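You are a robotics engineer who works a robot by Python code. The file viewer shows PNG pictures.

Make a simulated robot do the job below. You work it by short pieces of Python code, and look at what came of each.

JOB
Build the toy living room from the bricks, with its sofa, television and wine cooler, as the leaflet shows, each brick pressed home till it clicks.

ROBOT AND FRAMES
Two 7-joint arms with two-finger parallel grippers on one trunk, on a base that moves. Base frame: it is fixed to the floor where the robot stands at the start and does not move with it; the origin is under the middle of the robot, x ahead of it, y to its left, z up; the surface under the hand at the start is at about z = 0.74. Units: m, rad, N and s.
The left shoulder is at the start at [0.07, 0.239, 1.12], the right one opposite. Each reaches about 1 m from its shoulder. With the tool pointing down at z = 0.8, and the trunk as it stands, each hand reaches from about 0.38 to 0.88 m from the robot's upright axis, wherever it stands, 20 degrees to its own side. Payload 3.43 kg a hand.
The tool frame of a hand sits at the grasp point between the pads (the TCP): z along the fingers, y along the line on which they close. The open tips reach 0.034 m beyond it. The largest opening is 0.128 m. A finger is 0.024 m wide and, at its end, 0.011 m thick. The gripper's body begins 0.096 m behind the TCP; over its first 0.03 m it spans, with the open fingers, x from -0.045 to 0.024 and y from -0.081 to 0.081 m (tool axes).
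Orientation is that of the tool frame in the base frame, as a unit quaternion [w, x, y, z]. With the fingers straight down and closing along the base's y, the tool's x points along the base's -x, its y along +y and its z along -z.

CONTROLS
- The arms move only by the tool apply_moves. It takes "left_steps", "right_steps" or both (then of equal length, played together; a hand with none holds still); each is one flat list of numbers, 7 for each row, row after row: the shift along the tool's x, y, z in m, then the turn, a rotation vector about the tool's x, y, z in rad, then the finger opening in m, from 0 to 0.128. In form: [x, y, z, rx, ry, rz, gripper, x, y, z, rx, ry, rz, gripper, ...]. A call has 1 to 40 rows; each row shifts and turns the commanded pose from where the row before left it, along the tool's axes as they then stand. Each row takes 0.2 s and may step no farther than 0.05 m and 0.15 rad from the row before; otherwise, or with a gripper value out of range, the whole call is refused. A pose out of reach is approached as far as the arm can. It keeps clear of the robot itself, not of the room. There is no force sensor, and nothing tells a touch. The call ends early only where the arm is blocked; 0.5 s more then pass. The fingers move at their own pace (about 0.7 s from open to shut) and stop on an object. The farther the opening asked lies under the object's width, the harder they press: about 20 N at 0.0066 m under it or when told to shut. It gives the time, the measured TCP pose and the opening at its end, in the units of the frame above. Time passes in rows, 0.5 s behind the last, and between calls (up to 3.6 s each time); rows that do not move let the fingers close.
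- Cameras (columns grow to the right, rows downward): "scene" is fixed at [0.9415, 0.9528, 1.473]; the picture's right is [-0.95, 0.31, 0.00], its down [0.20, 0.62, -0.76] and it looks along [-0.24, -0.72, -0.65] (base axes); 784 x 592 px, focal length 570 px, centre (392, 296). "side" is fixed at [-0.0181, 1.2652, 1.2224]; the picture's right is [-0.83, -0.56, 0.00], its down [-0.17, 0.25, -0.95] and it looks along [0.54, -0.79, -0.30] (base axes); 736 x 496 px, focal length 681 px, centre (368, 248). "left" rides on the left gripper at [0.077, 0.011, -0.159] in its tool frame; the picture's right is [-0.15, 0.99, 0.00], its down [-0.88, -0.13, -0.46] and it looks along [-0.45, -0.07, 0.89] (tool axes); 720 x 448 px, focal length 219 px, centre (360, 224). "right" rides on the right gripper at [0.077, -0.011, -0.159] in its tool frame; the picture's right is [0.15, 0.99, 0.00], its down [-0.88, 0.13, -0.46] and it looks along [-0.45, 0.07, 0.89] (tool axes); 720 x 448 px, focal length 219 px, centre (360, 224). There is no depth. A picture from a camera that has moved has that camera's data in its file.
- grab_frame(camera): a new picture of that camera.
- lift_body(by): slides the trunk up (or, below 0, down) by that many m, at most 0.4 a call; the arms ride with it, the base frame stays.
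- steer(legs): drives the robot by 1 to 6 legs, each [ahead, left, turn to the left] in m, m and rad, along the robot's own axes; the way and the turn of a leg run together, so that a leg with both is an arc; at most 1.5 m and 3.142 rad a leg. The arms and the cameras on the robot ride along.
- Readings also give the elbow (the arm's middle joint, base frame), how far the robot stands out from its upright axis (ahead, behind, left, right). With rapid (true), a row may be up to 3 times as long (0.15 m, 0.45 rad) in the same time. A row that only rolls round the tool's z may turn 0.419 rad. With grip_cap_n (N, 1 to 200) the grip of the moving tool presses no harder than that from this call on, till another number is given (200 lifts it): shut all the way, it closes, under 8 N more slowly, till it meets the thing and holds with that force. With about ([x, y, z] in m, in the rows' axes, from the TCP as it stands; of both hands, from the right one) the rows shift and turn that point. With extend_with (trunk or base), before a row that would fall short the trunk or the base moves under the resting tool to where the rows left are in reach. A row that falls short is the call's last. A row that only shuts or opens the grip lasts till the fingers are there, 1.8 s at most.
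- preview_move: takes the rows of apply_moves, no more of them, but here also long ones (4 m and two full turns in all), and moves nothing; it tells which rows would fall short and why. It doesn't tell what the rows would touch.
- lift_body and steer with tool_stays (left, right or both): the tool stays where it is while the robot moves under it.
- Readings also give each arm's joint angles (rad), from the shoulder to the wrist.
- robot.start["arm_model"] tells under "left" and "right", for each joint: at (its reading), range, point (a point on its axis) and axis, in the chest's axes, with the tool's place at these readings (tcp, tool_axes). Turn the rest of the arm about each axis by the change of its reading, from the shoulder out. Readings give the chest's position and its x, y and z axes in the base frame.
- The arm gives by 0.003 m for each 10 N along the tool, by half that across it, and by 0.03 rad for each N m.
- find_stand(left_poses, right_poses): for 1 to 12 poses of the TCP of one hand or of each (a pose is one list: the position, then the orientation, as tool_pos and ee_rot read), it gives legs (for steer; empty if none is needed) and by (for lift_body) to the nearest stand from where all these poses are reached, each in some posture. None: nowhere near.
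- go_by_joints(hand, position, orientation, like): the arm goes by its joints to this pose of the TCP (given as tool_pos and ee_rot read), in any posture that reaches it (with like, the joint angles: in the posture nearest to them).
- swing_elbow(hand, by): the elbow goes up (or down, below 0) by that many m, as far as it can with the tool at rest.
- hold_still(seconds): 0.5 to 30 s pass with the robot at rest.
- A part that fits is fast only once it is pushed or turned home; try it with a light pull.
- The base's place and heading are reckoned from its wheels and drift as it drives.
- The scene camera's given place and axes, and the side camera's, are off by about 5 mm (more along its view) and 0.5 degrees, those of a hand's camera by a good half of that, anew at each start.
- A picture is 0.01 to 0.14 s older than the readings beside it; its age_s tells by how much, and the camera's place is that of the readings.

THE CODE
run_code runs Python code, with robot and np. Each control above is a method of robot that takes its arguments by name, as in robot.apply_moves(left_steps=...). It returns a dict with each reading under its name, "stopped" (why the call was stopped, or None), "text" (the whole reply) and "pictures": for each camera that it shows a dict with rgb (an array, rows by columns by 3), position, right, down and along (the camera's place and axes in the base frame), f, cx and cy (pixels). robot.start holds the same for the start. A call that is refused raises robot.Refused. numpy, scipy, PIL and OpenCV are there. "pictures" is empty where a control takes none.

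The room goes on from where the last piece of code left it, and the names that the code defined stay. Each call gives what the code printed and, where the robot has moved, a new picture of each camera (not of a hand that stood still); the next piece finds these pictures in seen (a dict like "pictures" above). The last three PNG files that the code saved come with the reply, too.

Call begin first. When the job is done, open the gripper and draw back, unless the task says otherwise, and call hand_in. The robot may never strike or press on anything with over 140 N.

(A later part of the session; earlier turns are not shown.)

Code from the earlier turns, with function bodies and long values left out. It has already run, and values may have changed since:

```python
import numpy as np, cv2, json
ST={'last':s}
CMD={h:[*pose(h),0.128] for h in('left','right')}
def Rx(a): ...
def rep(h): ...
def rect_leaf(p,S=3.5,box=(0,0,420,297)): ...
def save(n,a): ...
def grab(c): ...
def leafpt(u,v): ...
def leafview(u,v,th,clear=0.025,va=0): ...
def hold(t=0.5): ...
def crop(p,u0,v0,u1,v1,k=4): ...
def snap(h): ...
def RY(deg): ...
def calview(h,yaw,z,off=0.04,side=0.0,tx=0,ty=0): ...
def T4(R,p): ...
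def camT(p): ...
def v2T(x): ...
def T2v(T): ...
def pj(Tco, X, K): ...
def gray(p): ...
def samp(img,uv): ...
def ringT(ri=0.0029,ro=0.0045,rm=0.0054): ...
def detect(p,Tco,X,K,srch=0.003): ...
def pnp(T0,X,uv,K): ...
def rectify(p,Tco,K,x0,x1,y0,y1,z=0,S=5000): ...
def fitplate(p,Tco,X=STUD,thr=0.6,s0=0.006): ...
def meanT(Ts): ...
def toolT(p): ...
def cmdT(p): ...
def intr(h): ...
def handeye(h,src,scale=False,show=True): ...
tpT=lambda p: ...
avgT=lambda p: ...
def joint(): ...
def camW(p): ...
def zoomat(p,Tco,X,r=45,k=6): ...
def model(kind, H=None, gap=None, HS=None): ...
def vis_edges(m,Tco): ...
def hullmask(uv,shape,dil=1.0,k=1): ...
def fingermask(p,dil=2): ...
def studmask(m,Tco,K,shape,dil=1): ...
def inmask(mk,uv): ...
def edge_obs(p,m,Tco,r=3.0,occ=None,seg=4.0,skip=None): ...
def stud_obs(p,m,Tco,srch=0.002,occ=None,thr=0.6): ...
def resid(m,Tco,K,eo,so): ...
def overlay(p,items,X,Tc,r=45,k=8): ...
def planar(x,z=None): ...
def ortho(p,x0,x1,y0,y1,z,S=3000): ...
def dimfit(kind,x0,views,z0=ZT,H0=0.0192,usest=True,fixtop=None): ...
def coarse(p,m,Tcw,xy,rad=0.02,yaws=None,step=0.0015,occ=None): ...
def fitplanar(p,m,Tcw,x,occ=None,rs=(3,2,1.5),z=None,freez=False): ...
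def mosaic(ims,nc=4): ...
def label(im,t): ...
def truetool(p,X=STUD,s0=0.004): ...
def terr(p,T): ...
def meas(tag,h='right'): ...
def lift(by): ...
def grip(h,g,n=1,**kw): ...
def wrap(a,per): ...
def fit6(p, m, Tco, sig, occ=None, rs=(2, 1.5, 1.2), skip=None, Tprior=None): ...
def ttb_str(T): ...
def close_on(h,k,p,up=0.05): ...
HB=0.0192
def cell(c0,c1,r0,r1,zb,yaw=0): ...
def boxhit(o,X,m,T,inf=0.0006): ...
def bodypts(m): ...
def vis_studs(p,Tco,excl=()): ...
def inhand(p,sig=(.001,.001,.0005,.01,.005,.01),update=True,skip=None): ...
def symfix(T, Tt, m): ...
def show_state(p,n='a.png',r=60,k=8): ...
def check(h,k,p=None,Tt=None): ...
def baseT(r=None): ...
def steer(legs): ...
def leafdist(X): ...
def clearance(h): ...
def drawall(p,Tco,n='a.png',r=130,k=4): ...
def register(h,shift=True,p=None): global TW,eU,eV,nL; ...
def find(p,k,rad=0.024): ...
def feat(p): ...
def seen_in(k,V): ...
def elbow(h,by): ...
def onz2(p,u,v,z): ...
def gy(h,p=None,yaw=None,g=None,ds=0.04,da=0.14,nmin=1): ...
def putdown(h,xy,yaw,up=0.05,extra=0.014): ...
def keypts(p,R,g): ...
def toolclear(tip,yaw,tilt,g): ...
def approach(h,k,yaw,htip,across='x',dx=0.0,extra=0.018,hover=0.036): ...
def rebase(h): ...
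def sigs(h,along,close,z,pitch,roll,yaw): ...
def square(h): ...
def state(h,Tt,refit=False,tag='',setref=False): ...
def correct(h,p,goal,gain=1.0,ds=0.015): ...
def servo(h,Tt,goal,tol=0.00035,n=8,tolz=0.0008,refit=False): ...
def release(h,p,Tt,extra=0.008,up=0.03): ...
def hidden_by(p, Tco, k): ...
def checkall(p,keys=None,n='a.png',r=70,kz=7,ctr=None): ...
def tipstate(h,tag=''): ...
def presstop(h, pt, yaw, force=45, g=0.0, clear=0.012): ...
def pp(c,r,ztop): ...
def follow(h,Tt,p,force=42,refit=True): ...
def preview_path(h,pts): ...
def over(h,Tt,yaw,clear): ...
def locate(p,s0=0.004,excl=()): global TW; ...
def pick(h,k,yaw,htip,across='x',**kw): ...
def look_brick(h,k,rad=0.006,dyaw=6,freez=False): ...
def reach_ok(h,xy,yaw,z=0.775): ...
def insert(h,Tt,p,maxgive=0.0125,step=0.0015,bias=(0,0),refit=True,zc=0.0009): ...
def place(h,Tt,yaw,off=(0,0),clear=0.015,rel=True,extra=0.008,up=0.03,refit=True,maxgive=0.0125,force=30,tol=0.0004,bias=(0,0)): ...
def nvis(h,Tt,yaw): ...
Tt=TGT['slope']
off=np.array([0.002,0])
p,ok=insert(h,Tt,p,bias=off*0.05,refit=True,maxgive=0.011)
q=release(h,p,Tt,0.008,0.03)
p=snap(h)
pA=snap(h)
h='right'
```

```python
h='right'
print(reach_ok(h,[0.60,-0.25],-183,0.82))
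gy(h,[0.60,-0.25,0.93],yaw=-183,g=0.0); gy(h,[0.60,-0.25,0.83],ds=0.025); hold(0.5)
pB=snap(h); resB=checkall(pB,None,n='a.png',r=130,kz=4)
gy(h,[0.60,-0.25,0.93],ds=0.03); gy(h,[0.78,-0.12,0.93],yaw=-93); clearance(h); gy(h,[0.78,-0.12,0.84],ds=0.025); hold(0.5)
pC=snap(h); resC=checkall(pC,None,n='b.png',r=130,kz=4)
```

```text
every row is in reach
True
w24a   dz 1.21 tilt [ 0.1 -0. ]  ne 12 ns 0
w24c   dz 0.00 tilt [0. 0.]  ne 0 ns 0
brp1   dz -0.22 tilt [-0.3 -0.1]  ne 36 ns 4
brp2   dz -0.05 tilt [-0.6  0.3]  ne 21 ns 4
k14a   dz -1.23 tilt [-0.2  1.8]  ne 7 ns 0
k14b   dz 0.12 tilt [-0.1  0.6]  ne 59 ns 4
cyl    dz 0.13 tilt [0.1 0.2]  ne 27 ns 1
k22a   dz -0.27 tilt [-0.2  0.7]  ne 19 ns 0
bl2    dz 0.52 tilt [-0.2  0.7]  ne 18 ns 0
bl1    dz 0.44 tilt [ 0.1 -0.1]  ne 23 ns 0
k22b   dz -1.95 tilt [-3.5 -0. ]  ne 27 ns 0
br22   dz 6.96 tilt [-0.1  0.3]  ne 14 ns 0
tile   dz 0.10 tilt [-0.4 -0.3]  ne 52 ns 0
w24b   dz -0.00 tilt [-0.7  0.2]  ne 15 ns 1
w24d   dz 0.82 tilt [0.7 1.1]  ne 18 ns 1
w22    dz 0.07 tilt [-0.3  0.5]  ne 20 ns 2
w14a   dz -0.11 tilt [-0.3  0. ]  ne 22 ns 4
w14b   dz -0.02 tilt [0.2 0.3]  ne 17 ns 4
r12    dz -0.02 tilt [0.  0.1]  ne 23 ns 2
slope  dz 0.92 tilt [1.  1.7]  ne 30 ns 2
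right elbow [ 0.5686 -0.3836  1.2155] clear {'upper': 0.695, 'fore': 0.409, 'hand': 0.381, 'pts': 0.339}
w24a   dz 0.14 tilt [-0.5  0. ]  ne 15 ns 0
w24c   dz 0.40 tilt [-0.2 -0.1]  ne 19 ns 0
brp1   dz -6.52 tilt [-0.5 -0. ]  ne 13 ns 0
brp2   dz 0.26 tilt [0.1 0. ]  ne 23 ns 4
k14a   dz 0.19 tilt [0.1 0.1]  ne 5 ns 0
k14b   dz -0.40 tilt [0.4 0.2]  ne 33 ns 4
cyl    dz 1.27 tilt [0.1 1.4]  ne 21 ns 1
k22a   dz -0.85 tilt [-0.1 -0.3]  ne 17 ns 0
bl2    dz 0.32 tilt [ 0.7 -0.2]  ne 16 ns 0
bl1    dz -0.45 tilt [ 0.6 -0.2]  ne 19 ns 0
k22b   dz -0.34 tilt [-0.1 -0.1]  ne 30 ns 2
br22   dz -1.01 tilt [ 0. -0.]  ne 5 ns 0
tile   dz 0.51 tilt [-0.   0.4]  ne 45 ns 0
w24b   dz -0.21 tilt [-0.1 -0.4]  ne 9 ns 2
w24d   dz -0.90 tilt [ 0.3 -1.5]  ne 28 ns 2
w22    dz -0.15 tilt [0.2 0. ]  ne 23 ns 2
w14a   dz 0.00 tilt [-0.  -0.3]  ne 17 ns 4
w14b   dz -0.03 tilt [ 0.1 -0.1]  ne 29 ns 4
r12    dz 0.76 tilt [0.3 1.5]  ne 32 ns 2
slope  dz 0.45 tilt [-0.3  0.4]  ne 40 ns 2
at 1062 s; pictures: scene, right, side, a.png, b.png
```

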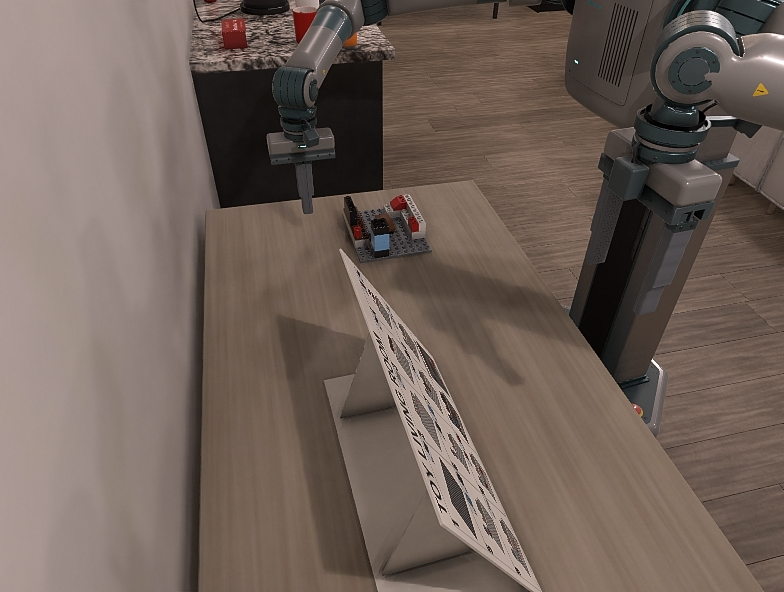

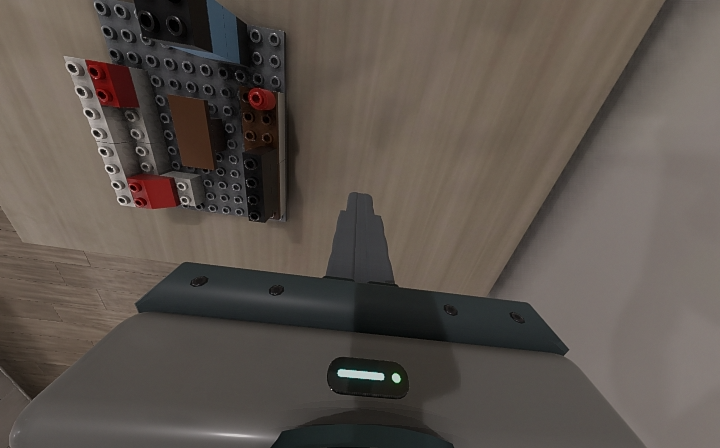

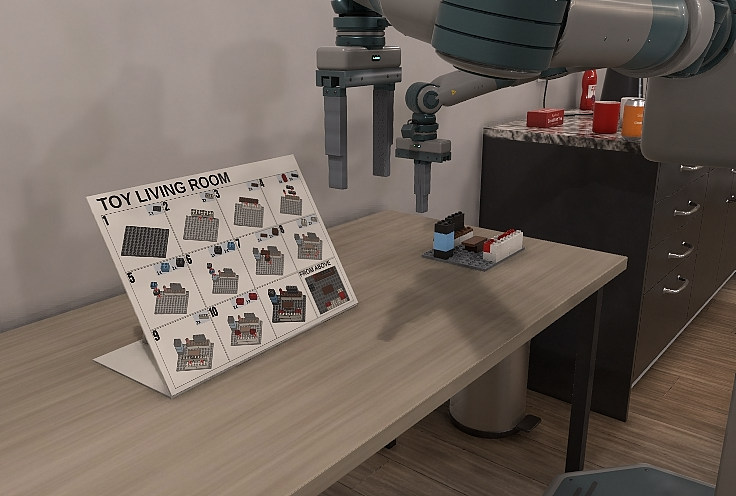

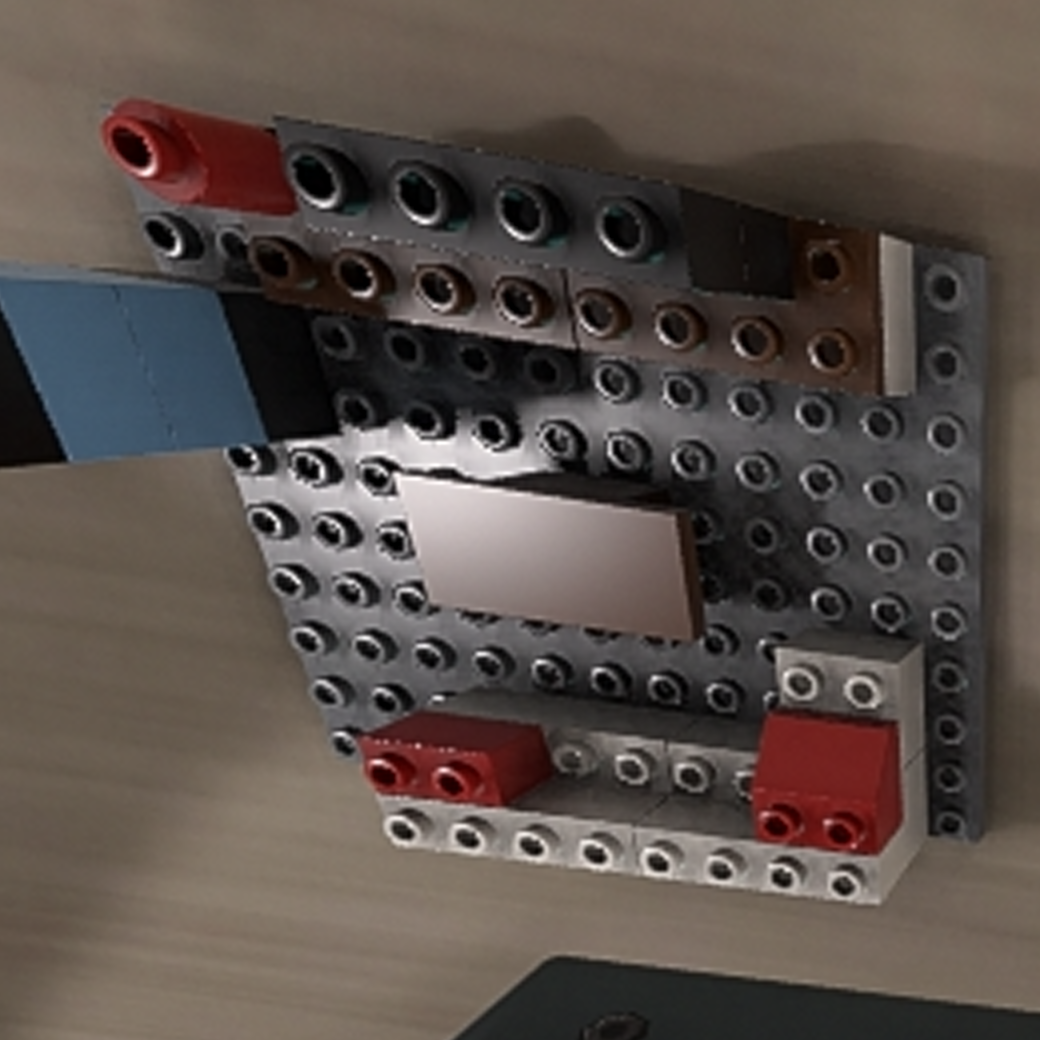

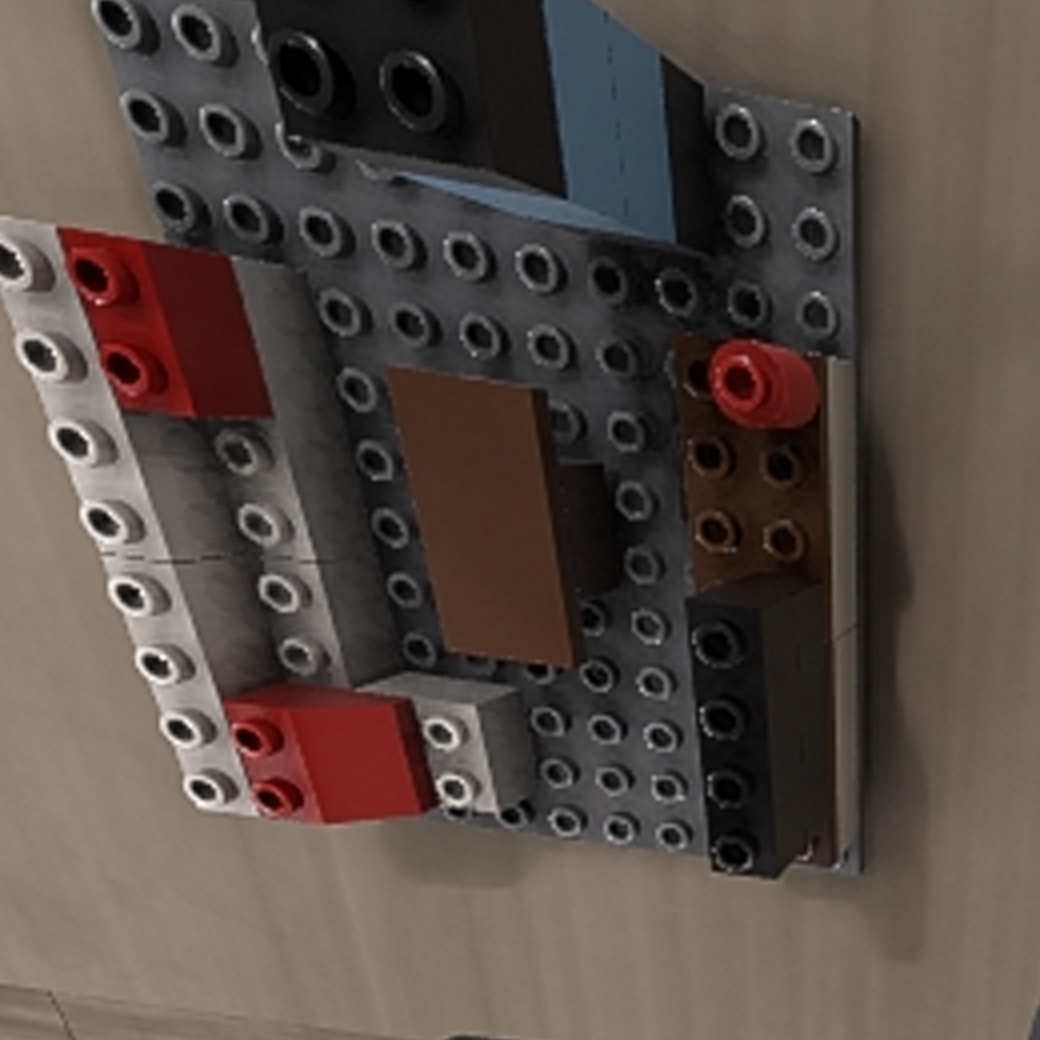

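```python
h='right'
gy(h,[0.78,-0.12,0.96],ds=0.03,g=0.09); gy(h,[0.56,-0.42,1.0],yaw=-60); hold(2.0)
print(ST['last']['text'])
s=robot.grab_frame(camera='side')['pictures']['side']; c=robot.grab_frame(camera='scene')['pictures']['scene']
save('a.png',np.hstack([crop(s,410,195,540,285,6),crop(c,330,180,445,270,6)]))
s0=robot.start['pictures']['side']['rgb']; save('b.png',np.hstack([s0,s['rgb']]))
```

```text
t: 1068.3
left_tool_pos: [0.5004, 0.5208, 1.0613]
left_ee_rot: [0.001, 0.001, 1.0, 0.003]
left_gripper_width: 0.0904
left_joint angles: [1.901, 1.525, -1.7, 2.215, 1.696, -1.723, 0.684]
left_elbow: [0.2186, 0.7044, 1.2418]
right_tool_pos: [0.5588, -0.419, 0.9977]
right_ee_rot: [0.0, 0.502, 0.865, 0.001]
right_gripper_width: 0.09
right_joint angles: [1.656, 1.414, -1.655, 2.126, -1.56, 1.56, -1.37]
right_elbow: [0.2857, -0.6178, 1.2365]
trunk travel left (down, up): [-0.707, 0.233]
robot x, y, heading: [0.1071, 0.0376, 0.005]
stands out: [0.517, 0.299, 0.74, 0.732]
chest position: [0.1104, 0.0369, 1.2299]
chest axes: [[0.9999, 0.0107, -0.0023], [-0.0107, 0.9999, -0.0001], [0.0023, 0.0001, 1.0]]
at 1068 s; pictures: scene, right, side, a.png, b.png
```

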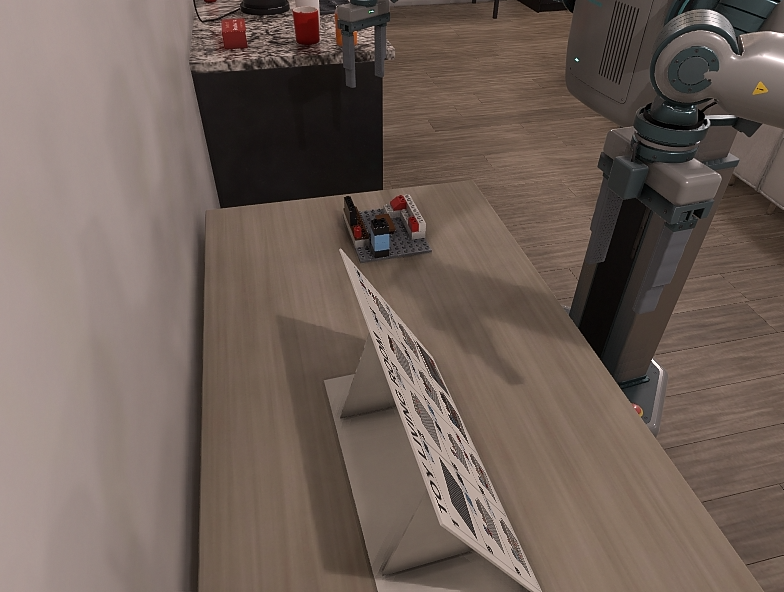

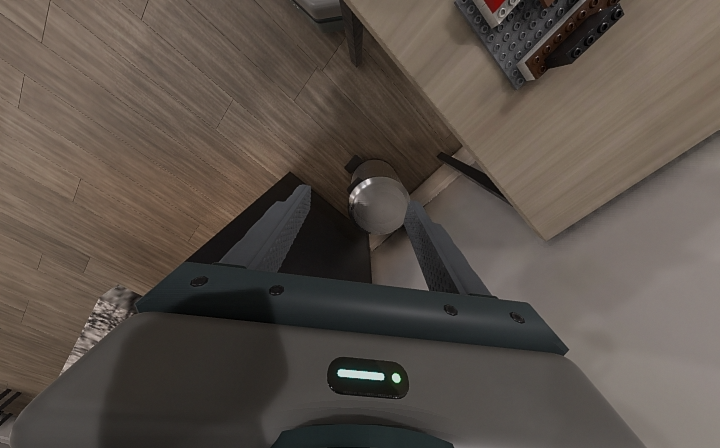

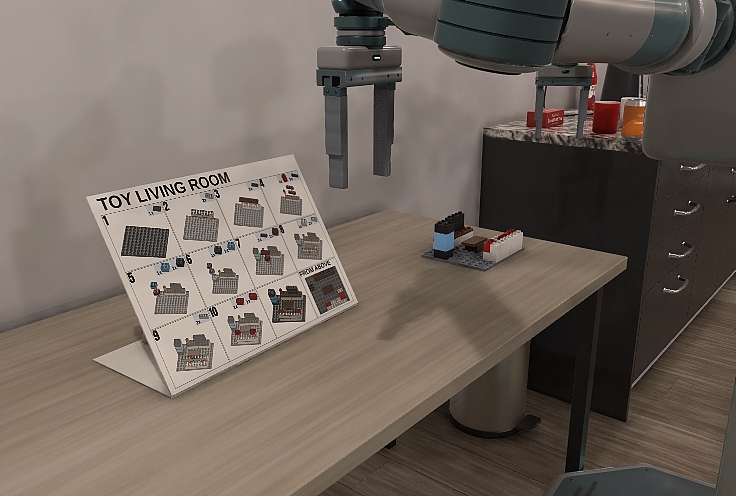

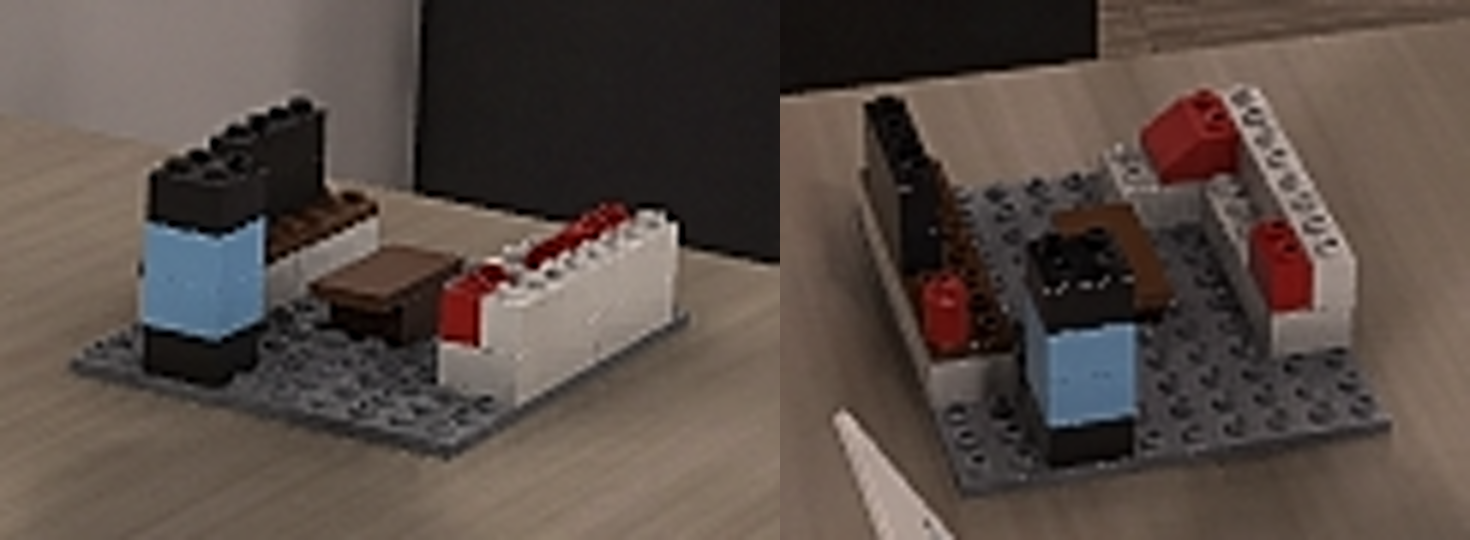

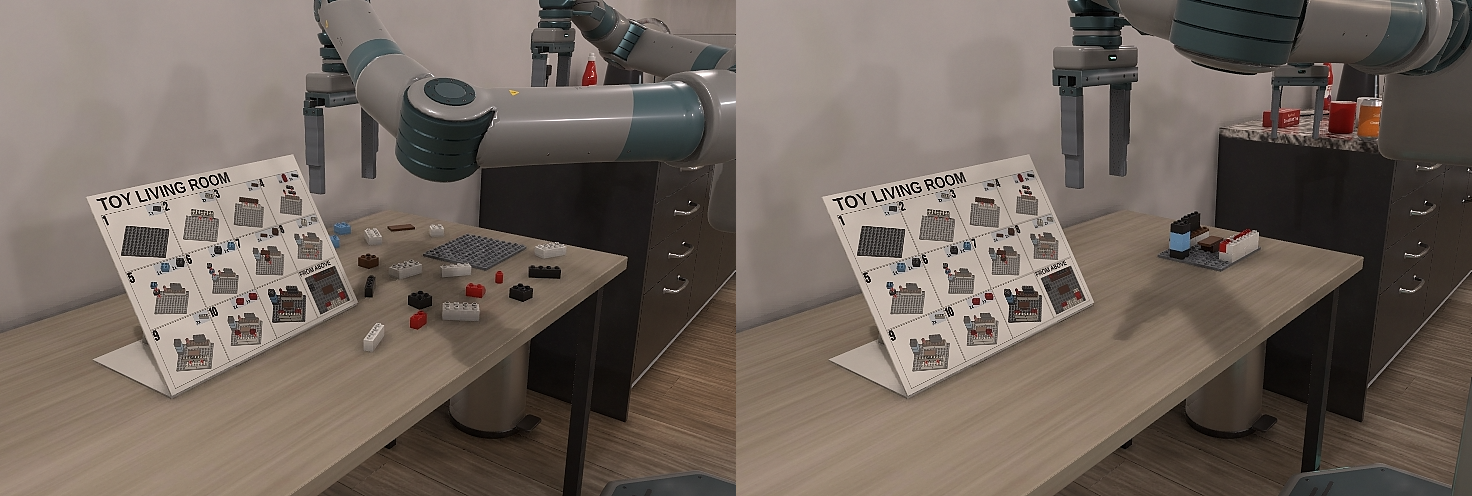

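Request:
hand_in()

```text
Handed in.
```

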